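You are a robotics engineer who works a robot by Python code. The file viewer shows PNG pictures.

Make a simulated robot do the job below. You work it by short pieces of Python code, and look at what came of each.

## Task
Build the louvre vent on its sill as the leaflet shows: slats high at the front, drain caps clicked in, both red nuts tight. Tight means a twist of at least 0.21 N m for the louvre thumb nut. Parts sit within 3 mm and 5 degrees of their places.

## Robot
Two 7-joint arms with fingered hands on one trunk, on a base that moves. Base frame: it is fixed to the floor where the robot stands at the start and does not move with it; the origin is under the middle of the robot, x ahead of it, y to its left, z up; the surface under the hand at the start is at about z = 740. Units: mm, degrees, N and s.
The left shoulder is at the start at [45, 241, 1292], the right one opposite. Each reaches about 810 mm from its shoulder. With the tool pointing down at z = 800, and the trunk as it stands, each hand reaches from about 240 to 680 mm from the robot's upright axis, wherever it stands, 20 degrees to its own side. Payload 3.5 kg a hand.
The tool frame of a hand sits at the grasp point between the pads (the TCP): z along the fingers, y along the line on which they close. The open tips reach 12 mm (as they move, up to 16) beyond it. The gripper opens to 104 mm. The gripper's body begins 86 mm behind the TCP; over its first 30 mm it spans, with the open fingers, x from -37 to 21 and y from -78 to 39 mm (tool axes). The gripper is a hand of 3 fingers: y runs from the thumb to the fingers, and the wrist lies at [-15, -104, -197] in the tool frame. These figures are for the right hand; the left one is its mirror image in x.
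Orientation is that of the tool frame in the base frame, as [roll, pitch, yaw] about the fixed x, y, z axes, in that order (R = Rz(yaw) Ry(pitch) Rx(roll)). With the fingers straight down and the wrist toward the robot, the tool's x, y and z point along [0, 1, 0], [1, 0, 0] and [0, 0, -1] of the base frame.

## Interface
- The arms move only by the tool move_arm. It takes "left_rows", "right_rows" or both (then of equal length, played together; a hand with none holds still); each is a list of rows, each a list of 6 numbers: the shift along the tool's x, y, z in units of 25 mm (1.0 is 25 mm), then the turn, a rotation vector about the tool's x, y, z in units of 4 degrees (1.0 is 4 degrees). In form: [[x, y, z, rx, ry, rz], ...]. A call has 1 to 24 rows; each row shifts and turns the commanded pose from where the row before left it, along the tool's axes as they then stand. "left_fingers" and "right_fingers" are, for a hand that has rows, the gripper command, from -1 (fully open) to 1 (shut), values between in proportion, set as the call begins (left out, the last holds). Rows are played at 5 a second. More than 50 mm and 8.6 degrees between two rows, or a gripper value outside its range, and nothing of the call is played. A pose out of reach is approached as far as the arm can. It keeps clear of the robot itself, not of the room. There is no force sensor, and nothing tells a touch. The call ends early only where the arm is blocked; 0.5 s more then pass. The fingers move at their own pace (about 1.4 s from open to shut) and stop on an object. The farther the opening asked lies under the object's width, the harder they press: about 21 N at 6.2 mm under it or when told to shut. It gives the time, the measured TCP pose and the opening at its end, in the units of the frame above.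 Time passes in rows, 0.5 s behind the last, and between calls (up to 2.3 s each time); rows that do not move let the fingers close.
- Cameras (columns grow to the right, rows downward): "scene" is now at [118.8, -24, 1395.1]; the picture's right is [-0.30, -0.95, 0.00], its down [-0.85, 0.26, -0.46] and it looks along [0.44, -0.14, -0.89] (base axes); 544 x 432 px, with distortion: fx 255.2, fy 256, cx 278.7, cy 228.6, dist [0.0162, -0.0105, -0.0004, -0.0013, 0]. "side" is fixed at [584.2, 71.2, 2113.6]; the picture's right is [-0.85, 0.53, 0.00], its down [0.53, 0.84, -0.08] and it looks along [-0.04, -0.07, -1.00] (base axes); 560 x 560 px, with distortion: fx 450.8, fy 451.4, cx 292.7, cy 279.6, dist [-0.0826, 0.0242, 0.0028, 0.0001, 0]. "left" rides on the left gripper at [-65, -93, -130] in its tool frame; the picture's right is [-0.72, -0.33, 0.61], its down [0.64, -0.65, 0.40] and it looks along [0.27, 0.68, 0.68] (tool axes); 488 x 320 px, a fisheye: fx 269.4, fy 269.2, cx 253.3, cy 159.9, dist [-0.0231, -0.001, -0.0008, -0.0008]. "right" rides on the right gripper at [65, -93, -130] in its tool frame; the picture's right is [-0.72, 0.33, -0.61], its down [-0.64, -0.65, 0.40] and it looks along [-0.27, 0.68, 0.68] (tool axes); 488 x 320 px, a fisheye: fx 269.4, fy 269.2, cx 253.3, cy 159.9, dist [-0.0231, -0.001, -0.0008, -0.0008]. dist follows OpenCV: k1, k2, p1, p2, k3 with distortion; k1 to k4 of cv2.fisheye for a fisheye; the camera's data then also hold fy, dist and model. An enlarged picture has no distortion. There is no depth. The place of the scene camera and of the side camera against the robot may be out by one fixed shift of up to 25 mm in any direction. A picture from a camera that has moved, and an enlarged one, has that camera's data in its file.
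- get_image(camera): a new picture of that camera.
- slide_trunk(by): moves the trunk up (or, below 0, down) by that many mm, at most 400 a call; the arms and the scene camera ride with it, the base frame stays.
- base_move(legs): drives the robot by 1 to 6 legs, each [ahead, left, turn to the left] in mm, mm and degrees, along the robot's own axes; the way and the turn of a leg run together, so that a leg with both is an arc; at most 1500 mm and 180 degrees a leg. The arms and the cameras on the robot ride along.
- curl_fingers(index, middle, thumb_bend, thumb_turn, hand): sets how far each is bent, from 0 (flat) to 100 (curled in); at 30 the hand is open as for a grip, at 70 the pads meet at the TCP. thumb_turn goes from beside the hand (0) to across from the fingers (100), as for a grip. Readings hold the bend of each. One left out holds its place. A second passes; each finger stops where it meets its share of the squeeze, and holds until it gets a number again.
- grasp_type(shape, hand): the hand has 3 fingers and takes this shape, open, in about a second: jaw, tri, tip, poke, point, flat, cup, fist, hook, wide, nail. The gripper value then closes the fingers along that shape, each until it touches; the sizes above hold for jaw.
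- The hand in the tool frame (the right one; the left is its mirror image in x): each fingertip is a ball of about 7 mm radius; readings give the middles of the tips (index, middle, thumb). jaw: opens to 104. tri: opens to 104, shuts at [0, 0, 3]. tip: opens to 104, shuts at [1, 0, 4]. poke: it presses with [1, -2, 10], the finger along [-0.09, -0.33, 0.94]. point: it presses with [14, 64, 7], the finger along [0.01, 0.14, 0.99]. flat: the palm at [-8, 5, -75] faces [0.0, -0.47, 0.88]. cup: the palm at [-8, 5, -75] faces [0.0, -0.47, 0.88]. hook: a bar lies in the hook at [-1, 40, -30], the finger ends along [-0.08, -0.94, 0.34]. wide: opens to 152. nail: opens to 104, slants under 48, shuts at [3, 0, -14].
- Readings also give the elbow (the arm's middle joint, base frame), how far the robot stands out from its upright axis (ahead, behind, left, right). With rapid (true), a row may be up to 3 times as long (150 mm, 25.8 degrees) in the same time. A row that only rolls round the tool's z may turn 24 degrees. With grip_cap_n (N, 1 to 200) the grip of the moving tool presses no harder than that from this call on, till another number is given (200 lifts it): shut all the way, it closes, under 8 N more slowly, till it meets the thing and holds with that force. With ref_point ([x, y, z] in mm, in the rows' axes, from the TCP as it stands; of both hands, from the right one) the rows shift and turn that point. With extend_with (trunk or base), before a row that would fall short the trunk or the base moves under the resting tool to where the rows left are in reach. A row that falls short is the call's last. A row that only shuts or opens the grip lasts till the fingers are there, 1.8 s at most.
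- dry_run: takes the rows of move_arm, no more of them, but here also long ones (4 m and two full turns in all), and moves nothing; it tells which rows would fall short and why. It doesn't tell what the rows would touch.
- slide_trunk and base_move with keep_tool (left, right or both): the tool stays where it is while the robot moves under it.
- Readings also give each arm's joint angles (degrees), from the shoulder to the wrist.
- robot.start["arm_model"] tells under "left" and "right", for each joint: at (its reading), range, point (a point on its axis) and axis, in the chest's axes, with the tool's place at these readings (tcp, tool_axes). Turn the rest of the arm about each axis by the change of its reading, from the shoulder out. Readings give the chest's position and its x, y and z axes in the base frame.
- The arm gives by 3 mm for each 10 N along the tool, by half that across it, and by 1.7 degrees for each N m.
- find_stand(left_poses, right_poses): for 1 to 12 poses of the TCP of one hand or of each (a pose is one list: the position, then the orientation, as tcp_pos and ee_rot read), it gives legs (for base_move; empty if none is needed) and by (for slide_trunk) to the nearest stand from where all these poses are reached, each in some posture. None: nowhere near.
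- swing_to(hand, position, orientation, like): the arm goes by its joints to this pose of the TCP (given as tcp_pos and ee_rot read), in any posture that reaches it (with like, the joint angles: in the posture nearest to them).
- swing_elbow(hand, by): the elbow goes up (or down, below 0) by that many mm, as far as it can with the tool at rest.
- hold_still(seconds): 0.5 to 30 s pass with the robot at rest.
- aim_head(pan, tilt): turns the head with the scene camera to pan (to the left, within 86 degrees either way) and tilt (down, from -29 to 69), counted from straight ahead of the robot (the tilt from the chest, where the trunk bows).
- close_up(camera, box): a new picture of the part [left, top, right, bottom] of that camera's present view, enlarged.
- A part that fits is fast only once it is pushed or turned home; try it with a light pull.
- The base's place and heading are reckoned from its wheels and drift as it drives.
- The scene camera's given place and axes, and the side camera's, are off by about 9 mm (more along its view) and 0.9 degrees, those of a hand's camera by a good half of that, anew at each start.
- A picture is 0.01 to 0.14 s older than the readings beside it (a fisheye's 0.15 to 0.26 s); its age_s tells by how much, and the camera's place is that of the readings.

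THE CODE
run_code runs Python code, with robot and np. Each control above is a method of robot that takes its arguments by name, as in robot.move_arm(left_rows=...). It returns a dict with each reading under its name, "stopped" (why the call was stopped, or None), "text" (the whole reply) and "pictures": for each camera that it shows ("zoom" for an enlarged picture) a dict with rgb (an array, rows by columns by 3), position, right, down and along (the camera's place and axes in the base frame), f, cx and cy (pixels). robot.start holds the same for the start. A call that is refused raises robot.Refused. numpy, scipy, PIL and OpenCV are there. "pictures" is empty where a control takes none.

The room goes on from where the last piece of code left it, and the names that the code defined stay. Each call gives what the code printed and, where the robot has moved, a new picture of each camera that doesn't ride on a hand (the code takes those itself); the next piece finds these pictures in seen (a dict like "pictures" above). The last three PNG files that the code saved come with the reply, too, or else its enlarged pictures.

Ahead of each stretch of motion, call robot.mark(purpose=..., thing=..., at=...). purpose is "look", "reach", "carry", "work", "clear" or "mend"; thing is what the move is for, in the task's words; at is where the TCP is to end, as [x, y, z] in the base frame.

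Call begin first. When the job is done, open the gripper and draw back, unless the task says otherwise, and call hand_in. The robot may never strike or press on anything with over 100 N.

Request:
begin()

```text
The code runs in /workdir/runs/start0.
time_s: 0.0
left_tcp_pos: [399.5, 86.3, 1024.9]
left_ee_rot: [-179.9, 0.0, 90.0]
left_opening: 103.9
left_shape: jaw
left_bend: [30.0, 30.0, 30.0, 97.0]
left_fingertips: [[-5.1, 58.5, 2.6], [10.2, 59.4, 4.3], [0.1, -59.0, 2.1]]
left_joint angles: [20.0, -2.6, -30.6, 130.7, -13.8, -113.0, 22.8]
left_elbow: [148.0, 213.8, 1009.2]
right_tcp_pos: [473.4, -311.7, 1094.0]
right_ee_rot: [180.0, -0.1, 90.0]
right_opening: 103.4
right_shape: jaw
right_bend: [30.0, 30.0, 30.0, 97.0]
right_fingertips: [[6.2, 57.9, 3.2], [-11.8, 58.4, 3.4], [-0.3, -58.8, 1.7]]
right_joint angles: [35.0, 42.0, -10.0, 121.0, 40.5, -101.2, 27.6]
right_elbow: [181.8, -438.6, 1111.3]
trunk travel left (down, up): [-387.0, 367.0]
robot x, y, heading: [0.1, -1.4, -0.1]
stands out: [550.0, 240.0, 300.0, 514.0]
chest position: [25.7, 0.2, 1292.2]
chest axes: [[0.9977, 0.0, -0.0683], [0.0, 1.0, 0.0], [0.0683, 0.0, 0.9977]]
head pan, tilt: [-17.3, 62.8]
at 0 s; pictures: scene, side
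```

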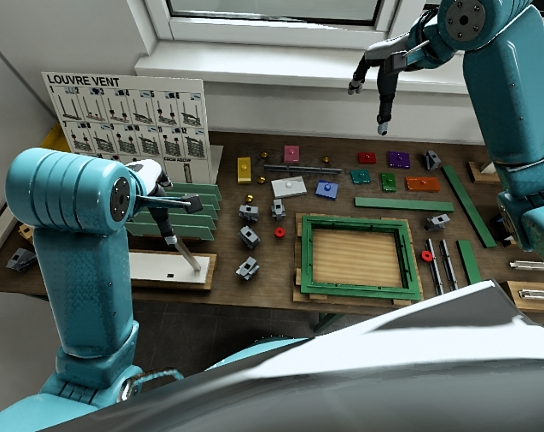

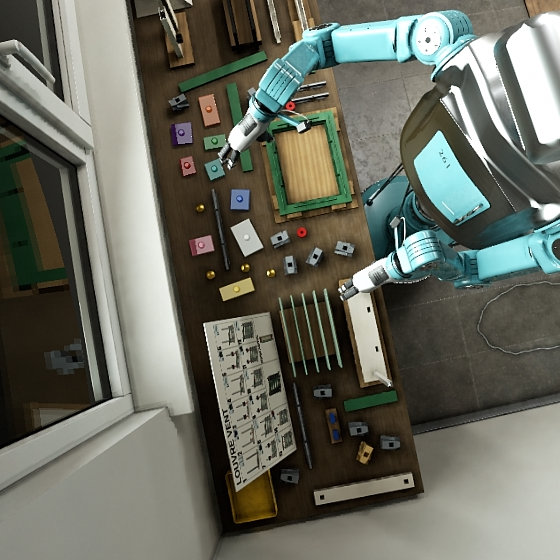

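```python
from PIL import Image
import cv2
print(robot.start.keys())
print(robot.start['text'][:3000])
def save(p, name, scale=1):
    im = Image.fromarray(np.asarray(p['rgb']).astype(np.uint8))
    if scale!=1: im = im.resize((int(im.width*scale), int(im.height*scale)), Image.LANCZOS)
    im.save(name)
r = robot.close_up(camera='scene', box=[35,65,215,200])
print(r['text'])
z=r['pictures']['zoom']; print({k:(v if k!='rgb' else v.shape) for k,v in z.items()})
save(z,'a.png')
r = robot.close_up(camera='side', box=[180,305,320,495])
save(r['pictures']['zoom'],'b.png')
```

```text
dict_keys(['stopped', 'text', 'time_s', 'left_tcp_pos', 'left_ee_rot', 'left_opening', 'left_shape', 'left_bend', 'left_fingertips', 'left_joint angles', 'left_elbow', 'right_tcp_pos', 'right_ee_rot', 'right_opening', 'right_shape', 'right_bend', 'right_fingertips', 'right_joint angles', 'right_elbow', 'trunk travel left (down, up)', 'robot x, y, heading', 'stands out', 'chest position', 'chest axes', 'head pan, tilt', 'pictures', 'arm_model'])
time_s: 0.0
left_tcp_pos: [399.5, 86.3, 1024.9]
left_ee_rot: [-179.9, 0.0, 90.0]
left_opening: 103.9
left_shape: jaw
left_bend: [30.0, 30.0, 30.0, 97.0]
left_fingertips: [[-5.1, 58.5, 2.6], [10.2, 59.4, 4.3], [0.1, -59.0, 2.1]]
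left_joint angles: [20.0, -2.6, -30.6, 130.7, -13.8, -113.0, 22.8]
left_elbow: [148.0, 213.8, 1009.2]
right_tcp_pos: [473.4, -311.7, 1094.0]
right_ee_rot: [180.0, -0.1, 90.0]
right_opening: 103.4
right_shape: jaw
right_bend: [30.0, 30.0, 30.0, 97.0]
right_fingertips: [[6.2, 57.9, 3.2], [-11.8, 58.4, 3.4], [-0.3, -58.8, 1.7]]
right_joint angles: [35.0, 42.0, -10.0, 121.0, 40.5, -101.2, 27.6]
right_elbow: [181.8, -438.6, 1111.3]
trunk travel left (down, up): [-387.0, 367.0]
robot x, y, heading: [0.1, -1.4, -0.1]
stands out: [550.0, 240.0, 300.0, 514.0]
chest position: [25.7, 0.2, 1292.2]
chest axes: [[0.9977, 0.0, -0.0683], [0.0, 1.0, 0.0], [0.0683, 0.0, 0.9977]]
head pan, tilt: [-17.3, 62.8]
3.05 times; it has an f, cx and cy of its own
{'position': array([ 118.8,  -24. , 1395.1]), 'right': array([-0.2969, -0.9549,  0.    ]), 'down': array([-0.849 ,  0.264 , -0.4578]), 'along': array([ 0.4371, -0.1359, -0.8891]), 'f': 777.3, 'cx': 736.1, 'cy': 507.0, 'age_s': 0.017, 'rgb': (435, 544, 3)}
at 0 s; pictures: a.png, b.png
```

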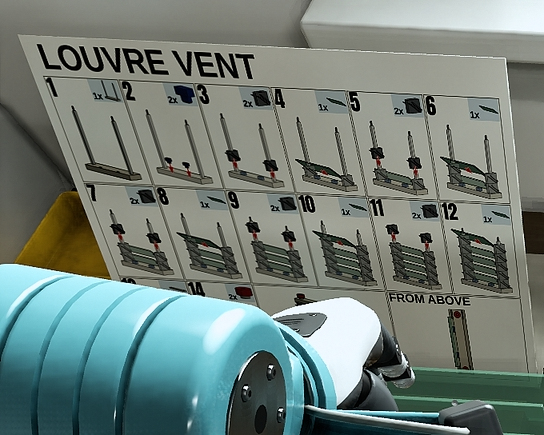

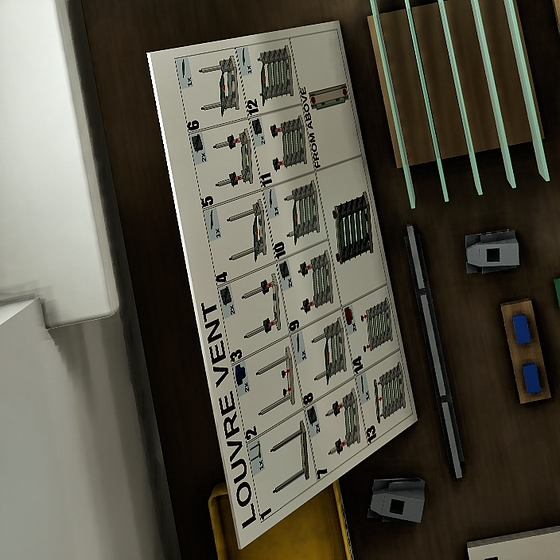

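```python
def zoom(cam, box, name=None, scale=1):
    r = robot.close_up(camera=cam, box=box)
    z = r['pictures']['zoom']
    if name: save(z, name, scale)
    return z
zoom('scene',[42,80,132,130],'a.png',2)
zoom('scene',[120,80,210,130],'b.png',2)
zoom('scene',[55,118,145,168],'c.png',2)
```

```text
at 0 s; pictures: a.png, b.png, c.png
```

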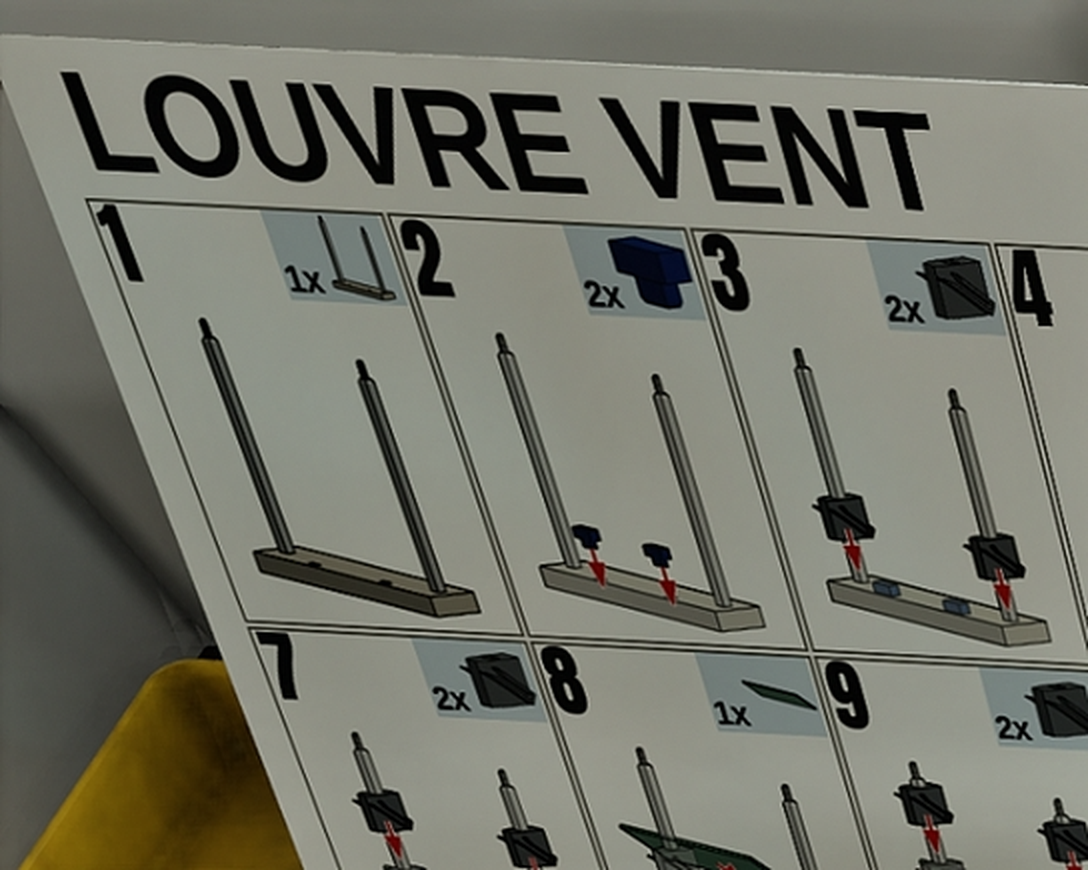

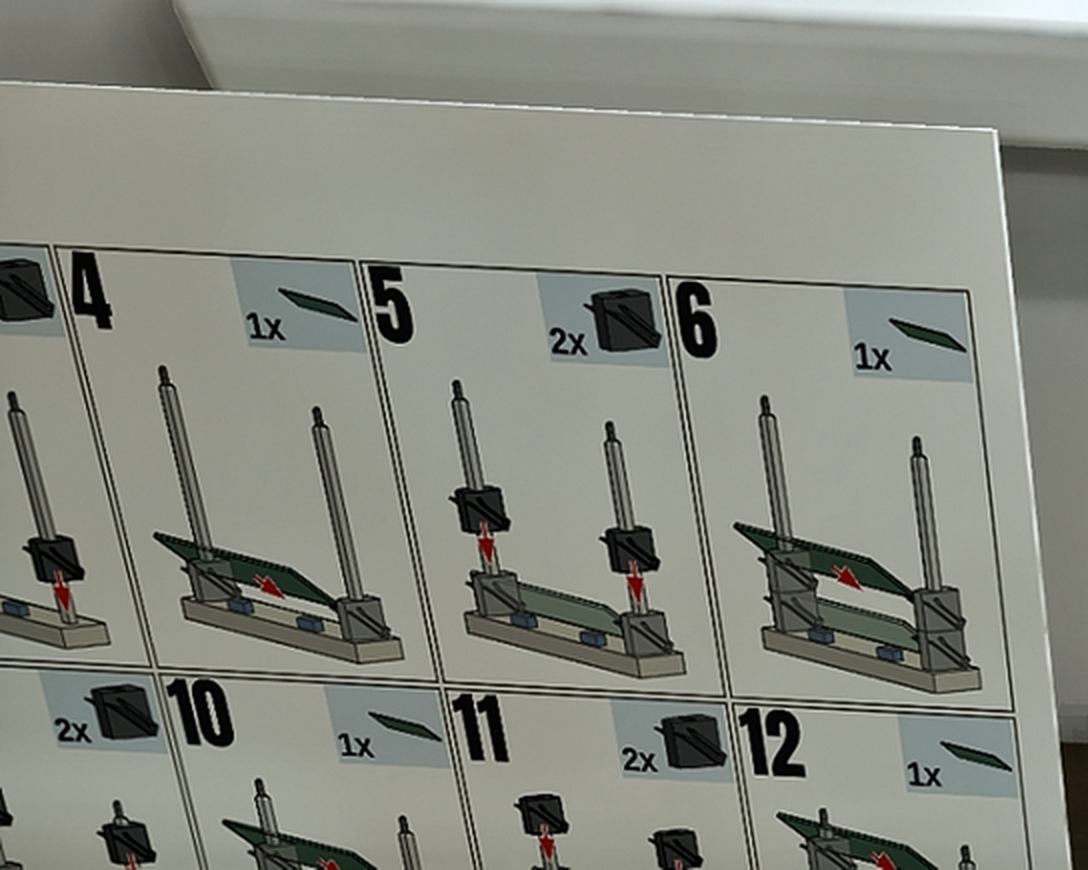

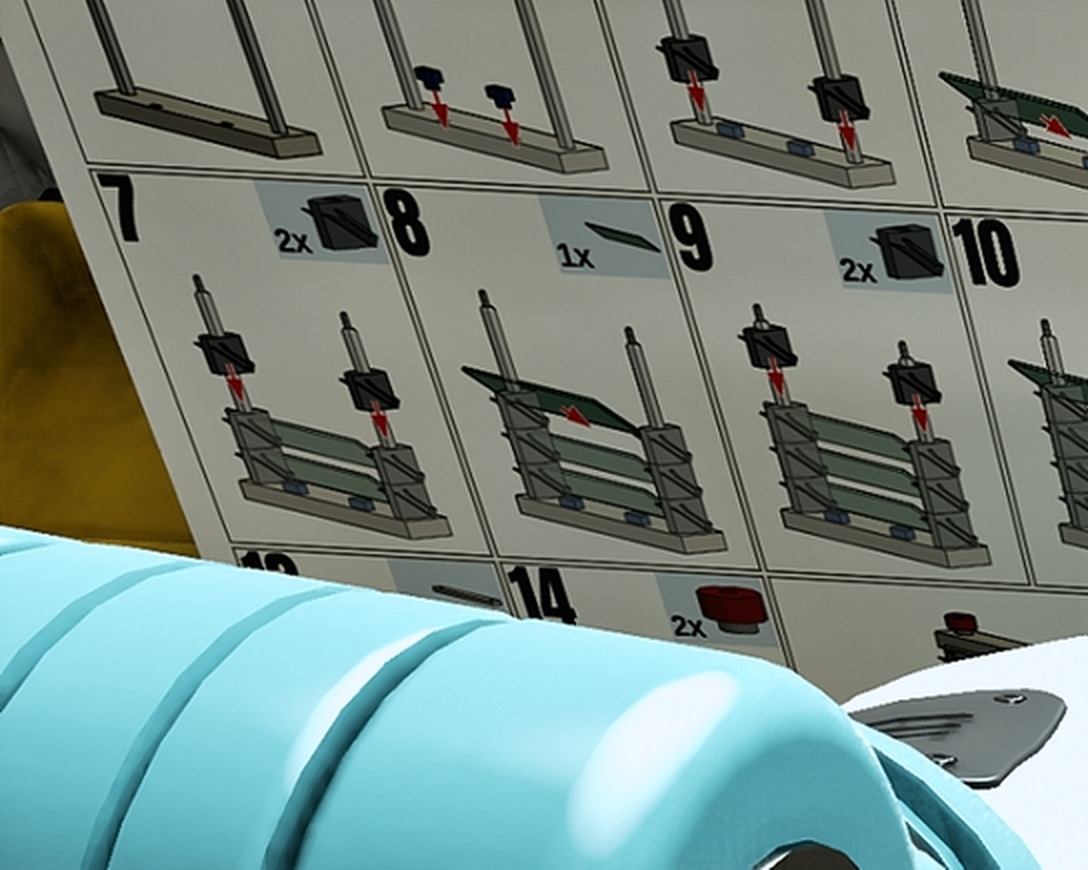

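```python
zoom('scene',[125,120,215,190],'a.png',2)
z=zoom('side',[215,375,308,468])
im=Image.fromarray(z['rgb']).rotate(-100,Image.BICUBIC,expand=True).resize((1300,1300),Image.LANCZOS); im.save('b.png')
zoom('side',[270,370,430,530],'c.png',2)
```

```text
at 0 s; pictures: a.png, b.png, c.png
```

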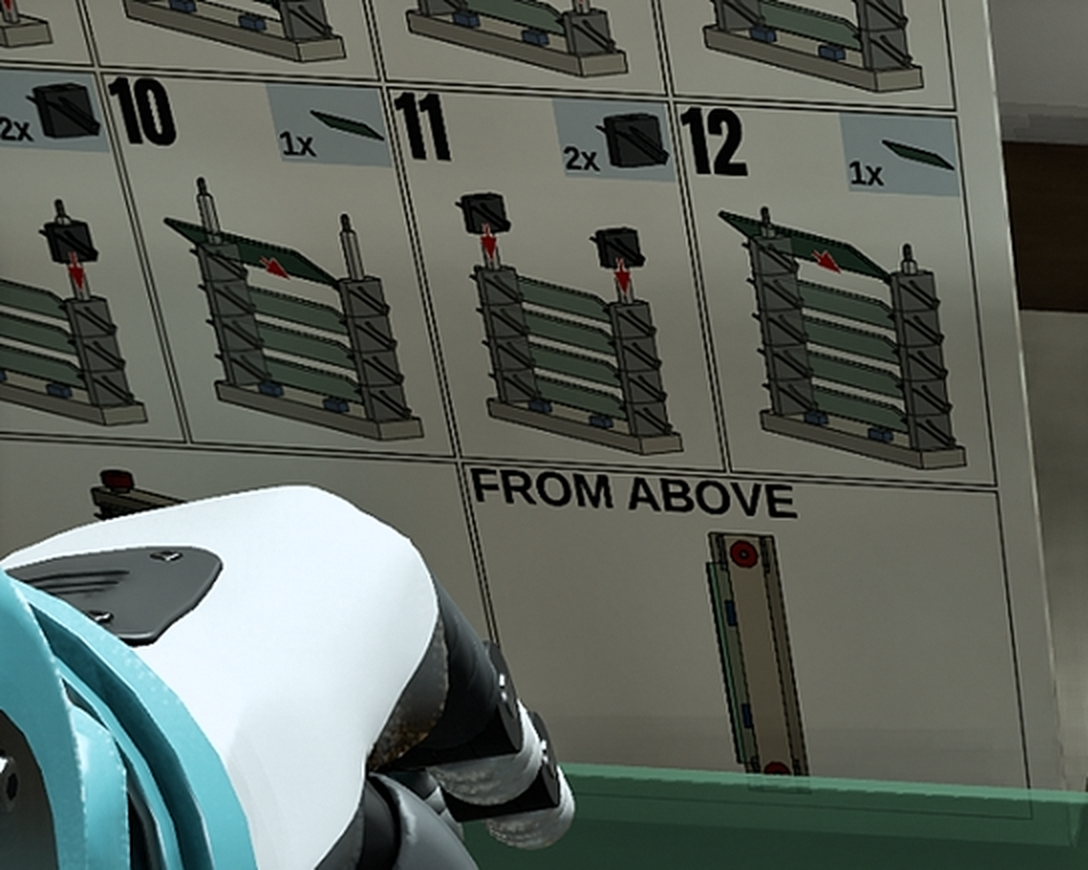

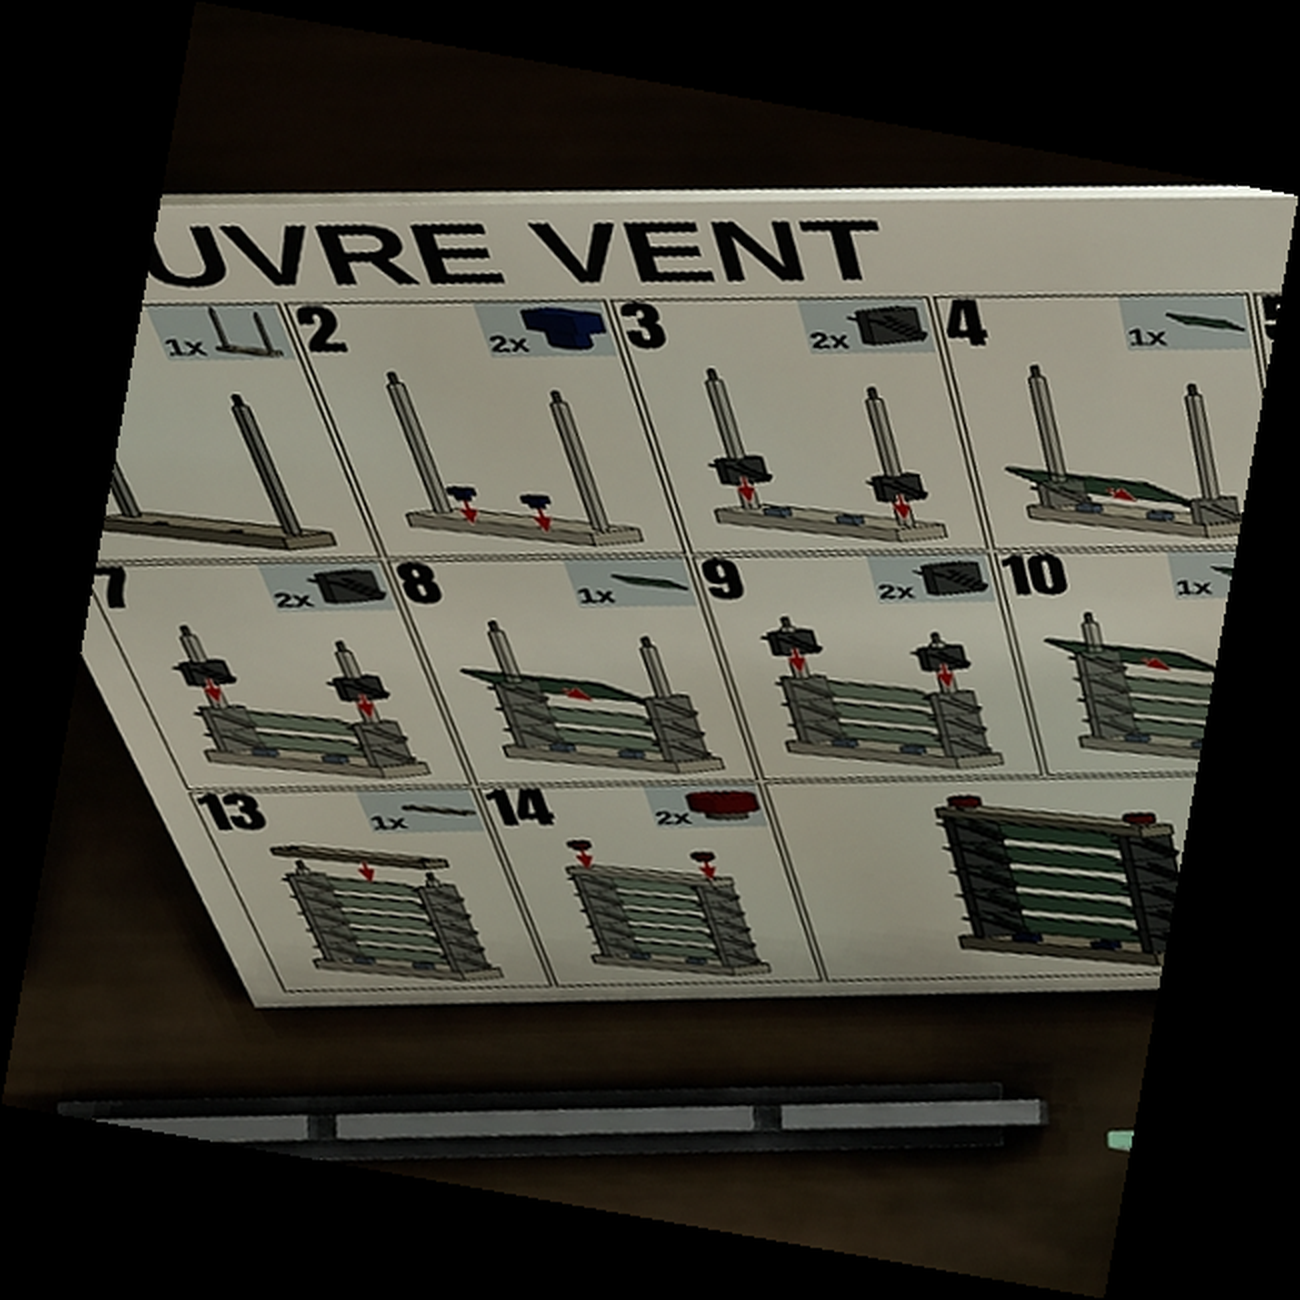

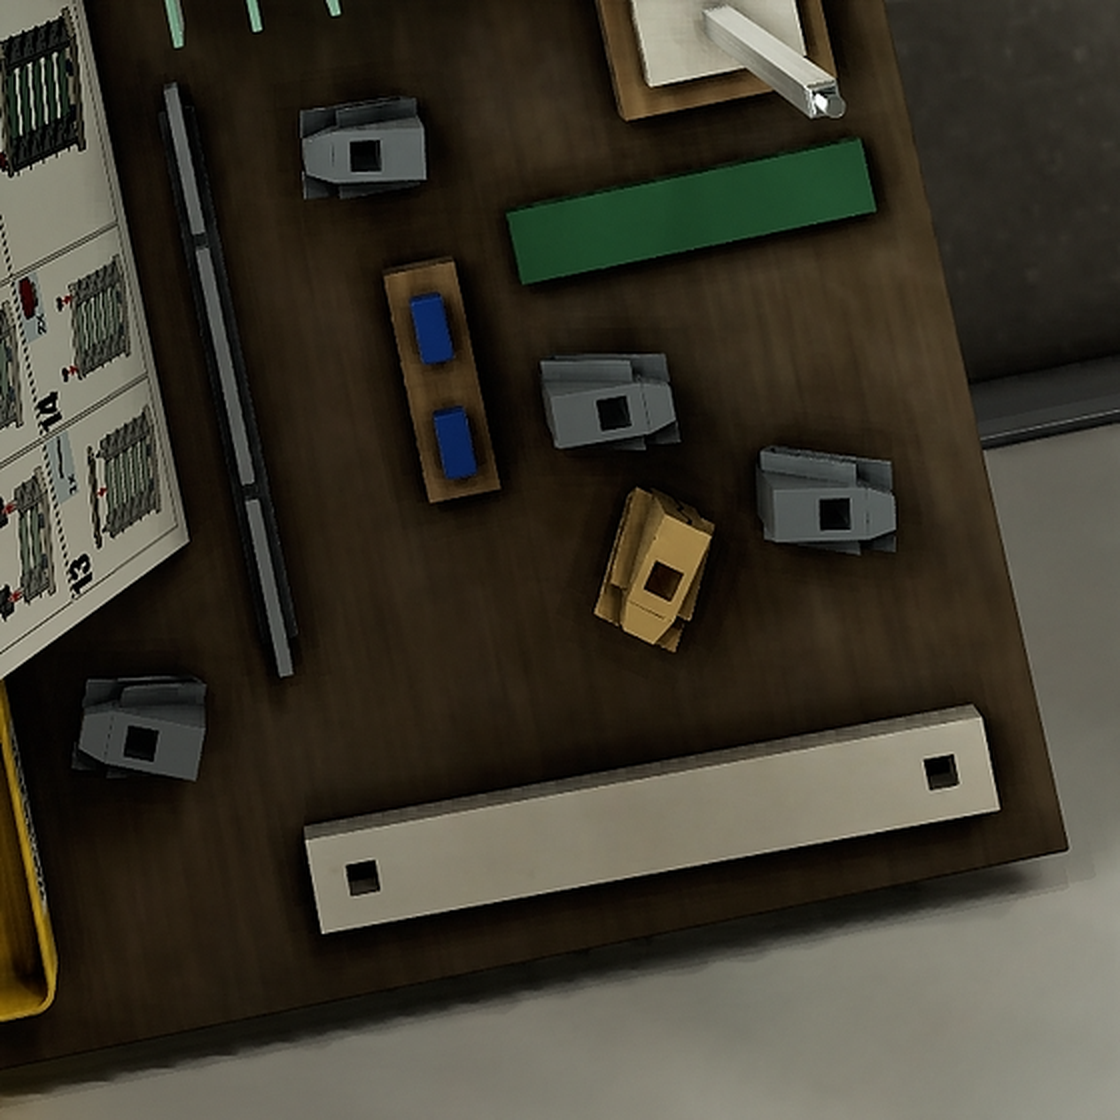

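```python
zoom('side',[270,270,410,410],'a.png',2)
zoom('side',[230,175,370,315],'b.png',2)
zoom('side',[130,0,350,220],'c.png',2)
```

```text
at 0 s; pictures: a.png, b.png, c.png
```

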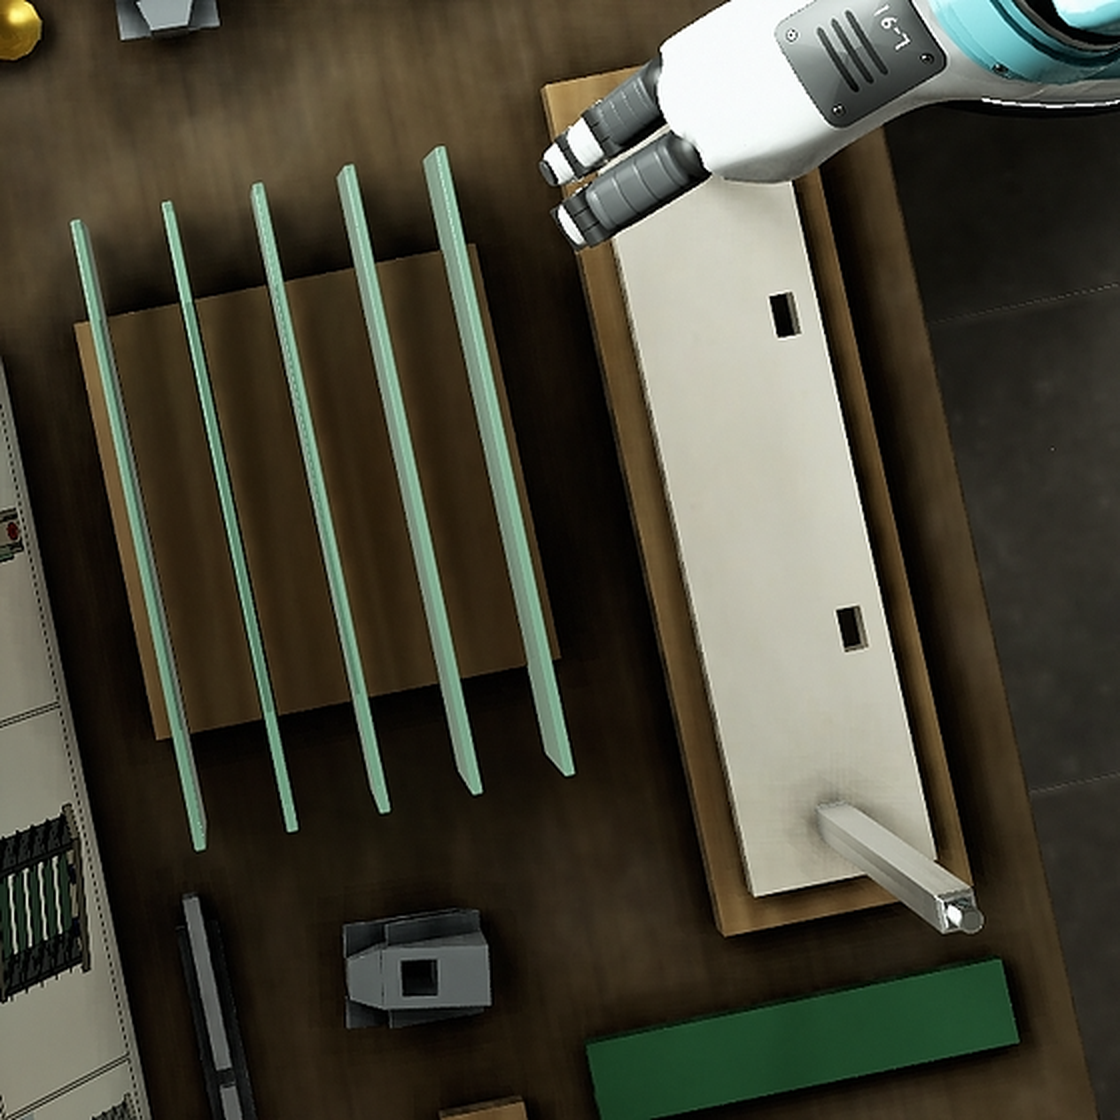

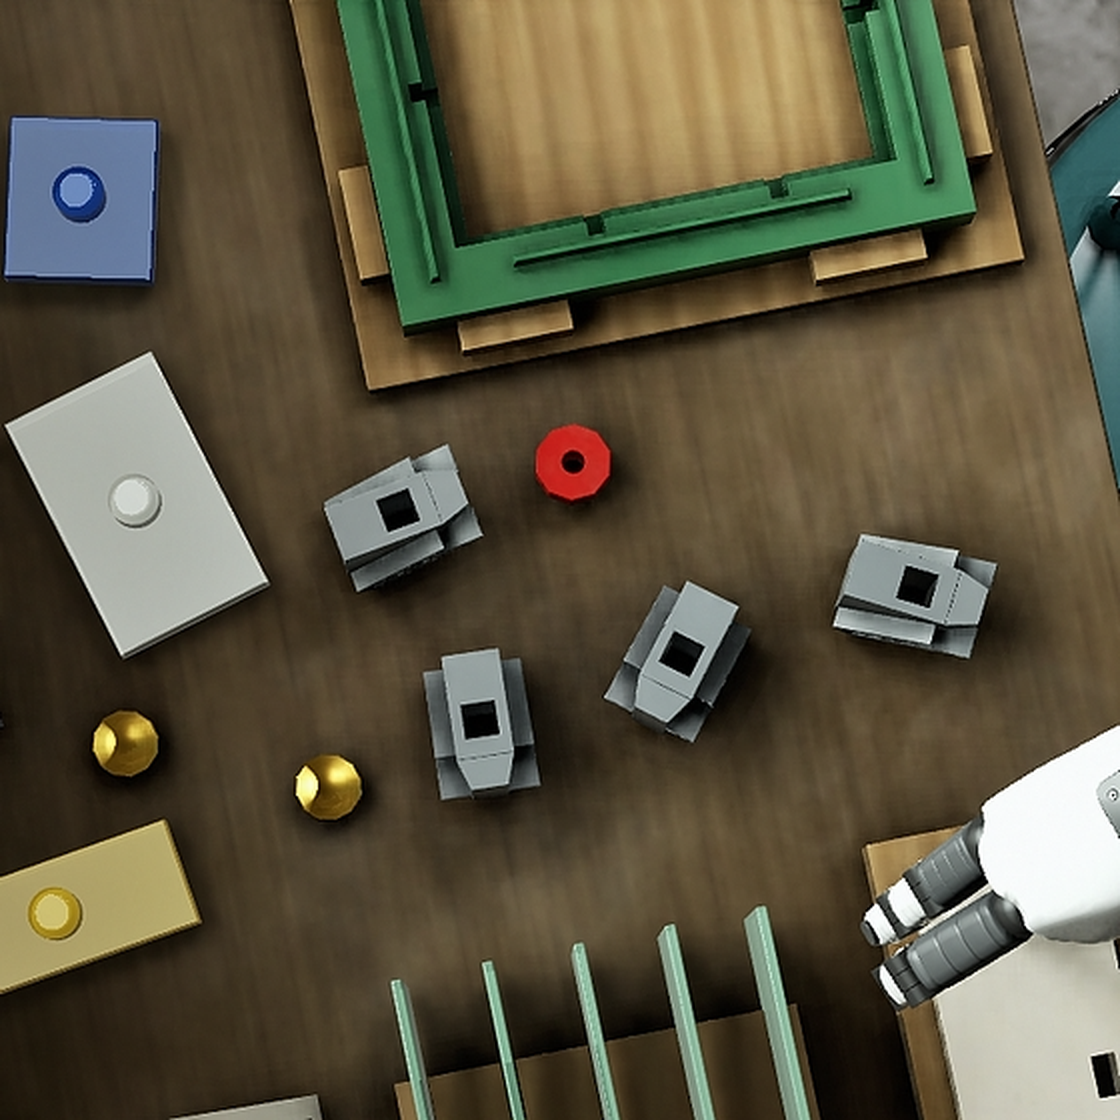

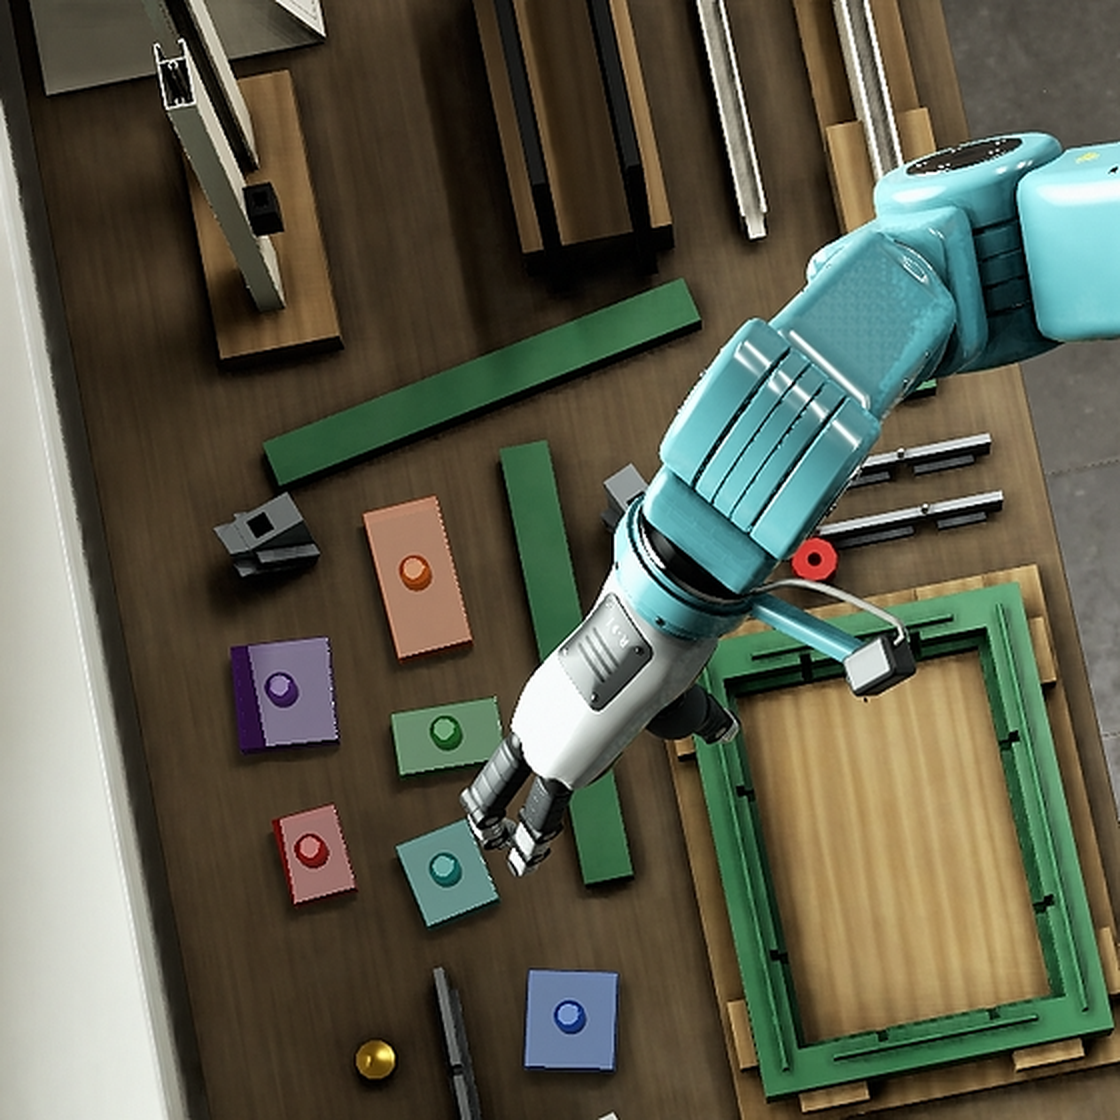

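```python
zoom('scene',[215,185,330,285],'a.png',2)
zoom('scene',[400,135,544,300],'b.png',2)
zoom('scene',[110,170,235,300],'c.png',2)
```

```text
at 0 s; pictures: a.png, b.png, c.png
```

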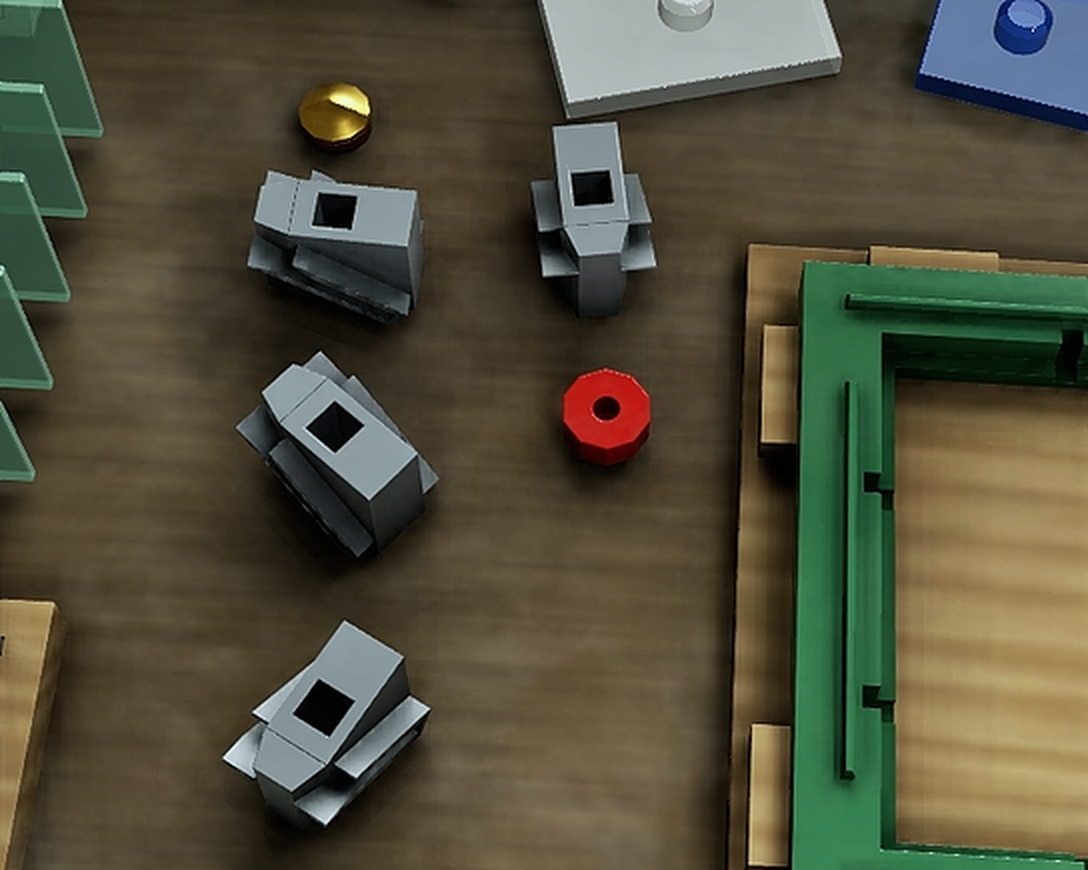

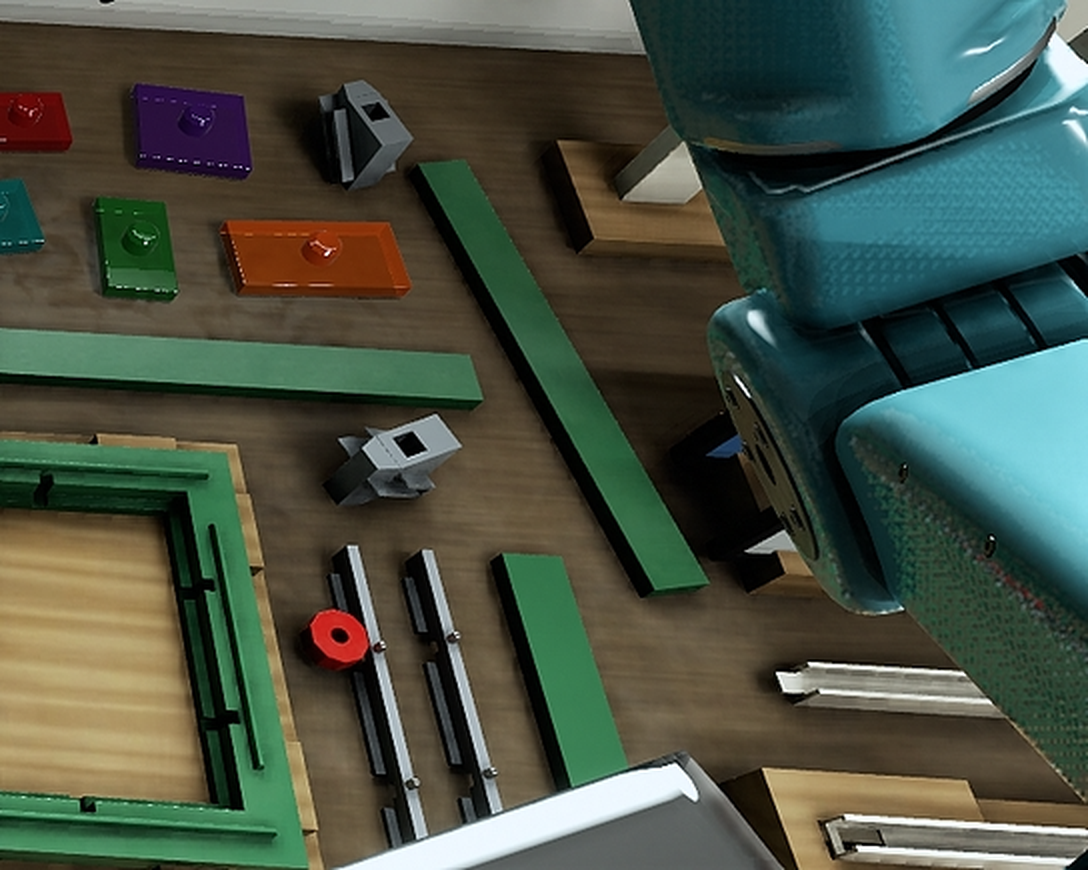

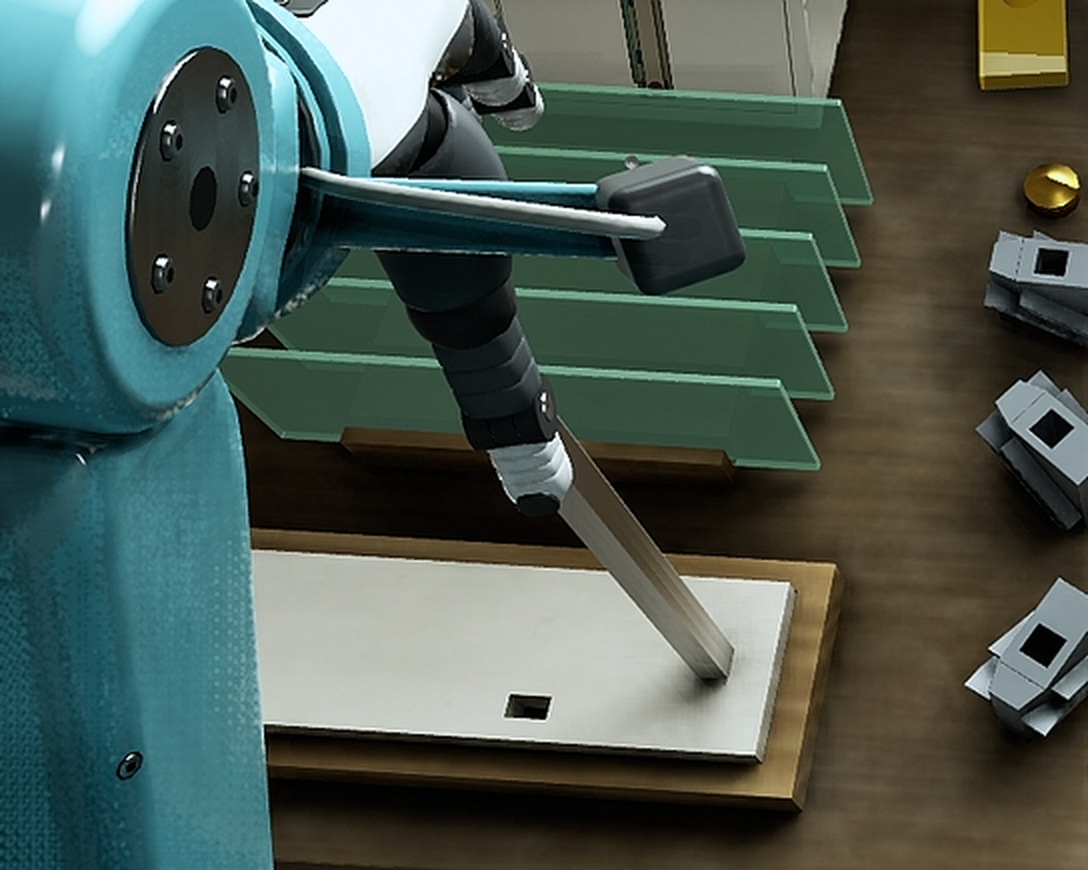

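```python
for c,n in (('left','a.png'),('right','b.png')):
    r=robot.get_image(camera=c); print(r['text'])
    p=r['pictures'][c]; print({k:(v if k!='rgb' else v.shape) for k,v in p.items()})
    save(p,n,2)
print(robot.start['arm_model'])
for c in ('scene','side'):
    p=robot.start['pictures'][c]; print({k:(v if k!='rgb' else v.shape) for k,v in p.items()})
```

```text
taken
{'position': array([ 306.8,   23. , 1155.4]), 'right': array([-0.3258, -0.7196, -0.6132]), 'down': array([-0.6527,  0.6404, -0.4047]), 'along': array([ 0.6839,  0.2685, -0.6783]), 'f': 269.4, 'cx': 253.3, 'cy': 159.9, 'fy': 269.2, 'dist': array([-0.0231, -0.001 , -0.0008, -0.0008]), 'model': 'fisheye', 'age_s': 0.225, 'rgb': (320, 488, 3)}
taken
{'position': array([ 381.4, -245.8, 1224.7]), 'right': array([ 0.3266, -0.7193,  0.6131]), 'down': array([-0.6531, -0.6407, -0.4038]), 'along': array([ 0.6832, -0.2685, -0.679 ]), 'f': 269.4, 'cx': 253.3, 'cy': 159.9, 'fy': 269.2, 'dist': array([-0.0231, -0.001 , -0.0008, -0.0008]), 'model': 'fisheye', 'age_s': 0.191, 'rgb': (320, 488, 3)}
{'left': {'at': [19.97, -2.63, -30.64, 130.66, -13.77, -113.02, 22.77], 'range': [[-66.0, 170.0], [-23.0, 147.0], [-147.0, 147.0], [2.0, 144.0], [-164.0, 164.0], [-115.0, 115.0], [-172.0, 172.0]], 'point': [[20.0, 173.5, 0.0], [20.0, 240.5, 0.0], [50.9, 236.4, -85.0], [145.9, 212.0, -274.1], [202.6, 169.8, -212.8], [275.5, 102.3, -51.6], [311.5, 102.3, -93.2]], 'axis': [[0.0, -1.0, 0.0], [0.9399, 0.0, 0.3415], [-0.3411, 0.0459, 0.9389], [-0.4924, -0.8595, -0.1369], [-0.3851, 0.3562, -0.8514], [-0.2925, -0.9221, -0.2535], [-0.655, 0.0, 0.7557]], 'slides': [False, False, False, False, False, False, False], 'tcp': [393.2, 87.2, -241.3], 'tool_axes': [[0.0, 1.0, 0.0], [0.9977, 0.0, 0.0683], [0.0683, 0.0, -0.9977]]}, 'right':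 {'at': [34.99, 41.95, -10.04, 120.97, 40.47, -101.2, 27.62], 'range': [[-66.0, 170.0], [-23.0, 147.0], [-147.0, 147.0], [2.0, 144.0], [-164.0, 164.0], [-115.0, 115.0], [-172.0, 172.0]], 'point': [[20.0, -173.5, 0.0], [20.0, -240.5, 0.0], [58.6, -301.0, -55.1], [173.7, -438.4, -170.3], [244.3, -412.4, -114.6], [344.6, -326.3, 20.9], [380.6, -326.3, -20.6]], 'axis': [[0.0, -1.0, 0.0], [-0.8192, 0.0, -0.5735], [0.4265, -0.6685, -0.6092], [-0.2347, -0.7323, 0.6393], [0.5296, 0.4551, 0.7158], [0.3505, -0.8859, 0.3039], [0.6549, -0.0002, -0.7557]], 'slides': [False, False, False, False, False, False, False], 'tcp': [462.2, -311.2, -168.7], 'tool_axes': [[-0.0002, 1.0, -0.0004], [0.9977, 0.0002, 0.0682], [0.0682, -0.0004, -0.9977]]}}
{'position': array([ 118.8,  -24. , 1395.1]), 'right': array([-0.2969, -0.9549,  0.    ]), 'down': array([-0.849 ,  0.264 , -0.4578]), 'along': array([ 0.4371, -0.1359, -0.8891]), 'f': 255.2, 'cx': 278.7, 'cy': 228.6, 'fy': 256.0, 'dist': array([ 0.0162, -0.0105, -0.0004, -0.0013,  0.    ]), 'model': 'radial', 'age_s': 0.017, 'rgb': (432, 544, 3)}
{'position': array([ 584.2,   71.2, 2113.6]), 'right': array([-0.8468,  0.5318,  0.    ]), 'down': array([ 0.53  ,  0.8439, -0.0832]), 'along': array([-0.0442, -0.0704, -0.9965]), 'f': 450.8, 'cx': 292.7, 'cy': 279.6, 'fy': 451.4, 'dist': array([-0.0826,  0.0242,  0.0028,  0.0001,  0.    ]), 'model': 'radial', 'age_s': 0.047, 'rgb': (560, 560, 3)}
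at 0 s; pictures: a.png, b.png
```

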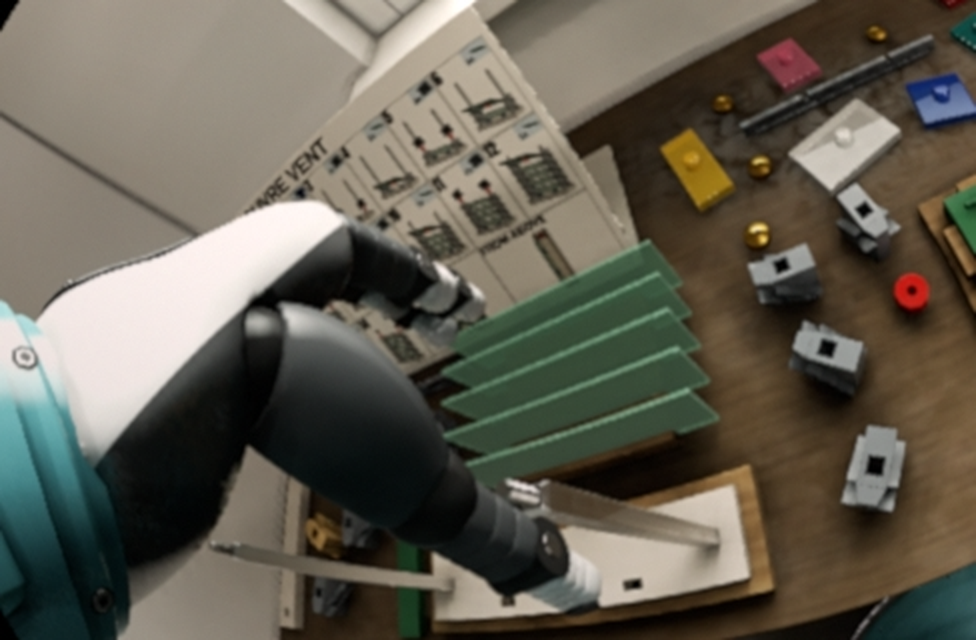

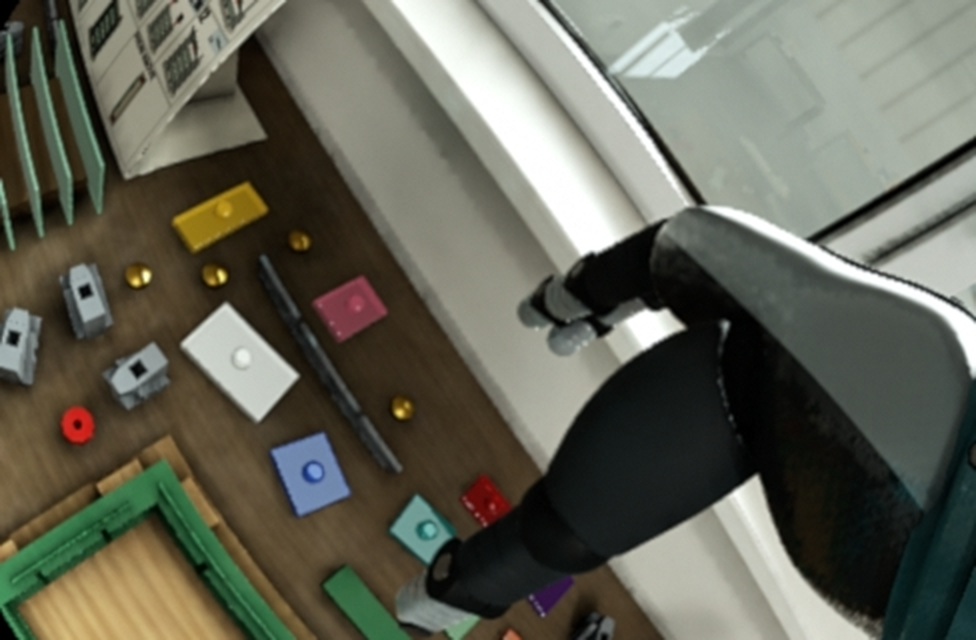

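```python
from scipy.spatial.transform import Rotation as Rot
from scipy.optimize import least_squares
from PIL import ImageDraw
import pickle, time
np.set_printoptions(precision=2, suppress=True, linewidth=160)
P={}   # stored pictures
state={'r':robot.start}
def snap(cam, box=None, key=None, scale=2, show=None):
    if box is None:
        r=robot.get_image(camera=cam); p=dict(r['pictures'][cam])
    else:
        r=robot.close_up(camera=cam, box=[int(b) for b in box]); p=dict(r['pictures']['zoom'])
    p['cam']=cam; p['scale']=scale; p['stand']=state.get('stand',0)
    p['read']={k:v for k,v in state['r'].items() if k not in('pictures','text','arm_model')}
    if key: P[key]=p
    if show: save(p,show,scale)
    return p
def axes(p):
    R=np.array([p['right'],p['down'],p['along']],float).T
    u,s,vt=np.linalg.svd(R); return u@vt
def pix2cam(p,uv):
    uv=np.atleast_2d(np.array(uv,float))
    fx=p['f']; fy=p.get('fy',fx)
    K=np.array([[fx,0,p['cx']],[0,fy,p['cy']],[0,0,1]])
    m=p.get('model')
    if m=='fisheye':
        xy=cv2.fisheye.undistortPoints(uv.reshape(-1,1,2),K,np.array(p['dist'],float)).reshape(-1,2)
    elif m=='radial':
        xy=cv2.undistortPoints(uv.reshape(-1,1,2),K,np.array(p['dist'],float)).reshape(-1,2)
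    else:
        xy=(uv-[p['cx'],p['cy']])/[fx,fy]
    d=np.c_[xy,np.ones(len(xy))]
    return d/np.linalg.norm(d,axis=1)[:,None]
def cam2pix(p,X):
    X=np.atleast_2d(X).astype(float)
    fx=p['f']; fy=p.get('fy',fx); m=p.get('model')
    if m=='fisheye':
        r=np.hypot(X[:,0],X[:,1])+1e-12; th=np.arctan2(r,X[:,2]); k=p['dist']
        td=th*(1+k[0]*th**2+k[1]*th**4+k[2]*th**6+k[3]*th**8)
        xy=X[:,:2]*(td/r)[:,None]
    else:
        xy=X[:,:2]/X[:,2:3]
        if m=='radial':
            k1,k2,p1,p2,k3=p['dist']; x,y=xy.T; r2=x*x+y*y; g=1+k1*r2+k2*r2**2+k3*r2**3
            xy=np.c_[x*g+2*p1*x*y+p2*(r2+2*x*x), y*g+p1*(r2+2*y*y)+2*p2*x*y]
    return xy*[fx,fy]+[p['cx'],p['cy']]
def s2p(p,uv): return (np.array(uv,float)+0.5)/p['scale']-0.5
def p2s(p,uv): return (np.array(uv,float)+0.5)*p['scale']-0.5
for cam,box,key,sh in (('left',[350,80,488,230],'L0a','a.png'),('left',[240,200,420,320],'L0b','b.png'),('right',[0,110,130,240],'R0a','c.png')):
    p=snap(cam,box,key,2,sh); print(key,{k:(v if k!='rgb' else v.shape) for k,v in p.items() if k!='read'})
```

```text
L0a {'position': array([ 306.8,   23. , 1155.4]), 'right': array([-0.33, -0.72, -0.61]), 'down': array([-0.65,  0.64, -0.4 ]), 'along': array([ 0.68,  0.27, -0.68]), 'f': 528.6, 'cx': -199.1, 'cy': 259.4, 'age_s': 0.225, 'rgb': (488, 488, 3), 'cam': 'left', 'scale': 2, 'stand': 0}
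L0b {'position': array([ 306.8,   23. , 1155.4]), 'right': array([-0.33, -0.72, -0.61]), 'down': array([-0.65,  0.64, -0.4 ]), 'along': array([ 0.68,  0.27, -0.68]), 'f': 530.6, 'cx': 30.1, 'cy': -16.1, 'age_s': 0.225, 'rgb': (488, 488, 3), 'cam': 'left', 'scale': 2, 'stand': 0}
R0a {'position': array([ 381.4, -245.8, 1224.7]), 'right': array([ 0.33, -0.72,  0.61]), 'down': array([-0.65, -0.64, -0.4 ]), 'along': array([ 0.68, -0.27, -0.68]), 'f': 472.7, 'cx': 722.2, 'cy': 198.1, 'age_s': 0.191, 'rgb': (488, 488, 3), 'cam': 'right', 'scale': 2, 'stand': 0}
at 0 s; pictures: a.png, b.png, c.png
```

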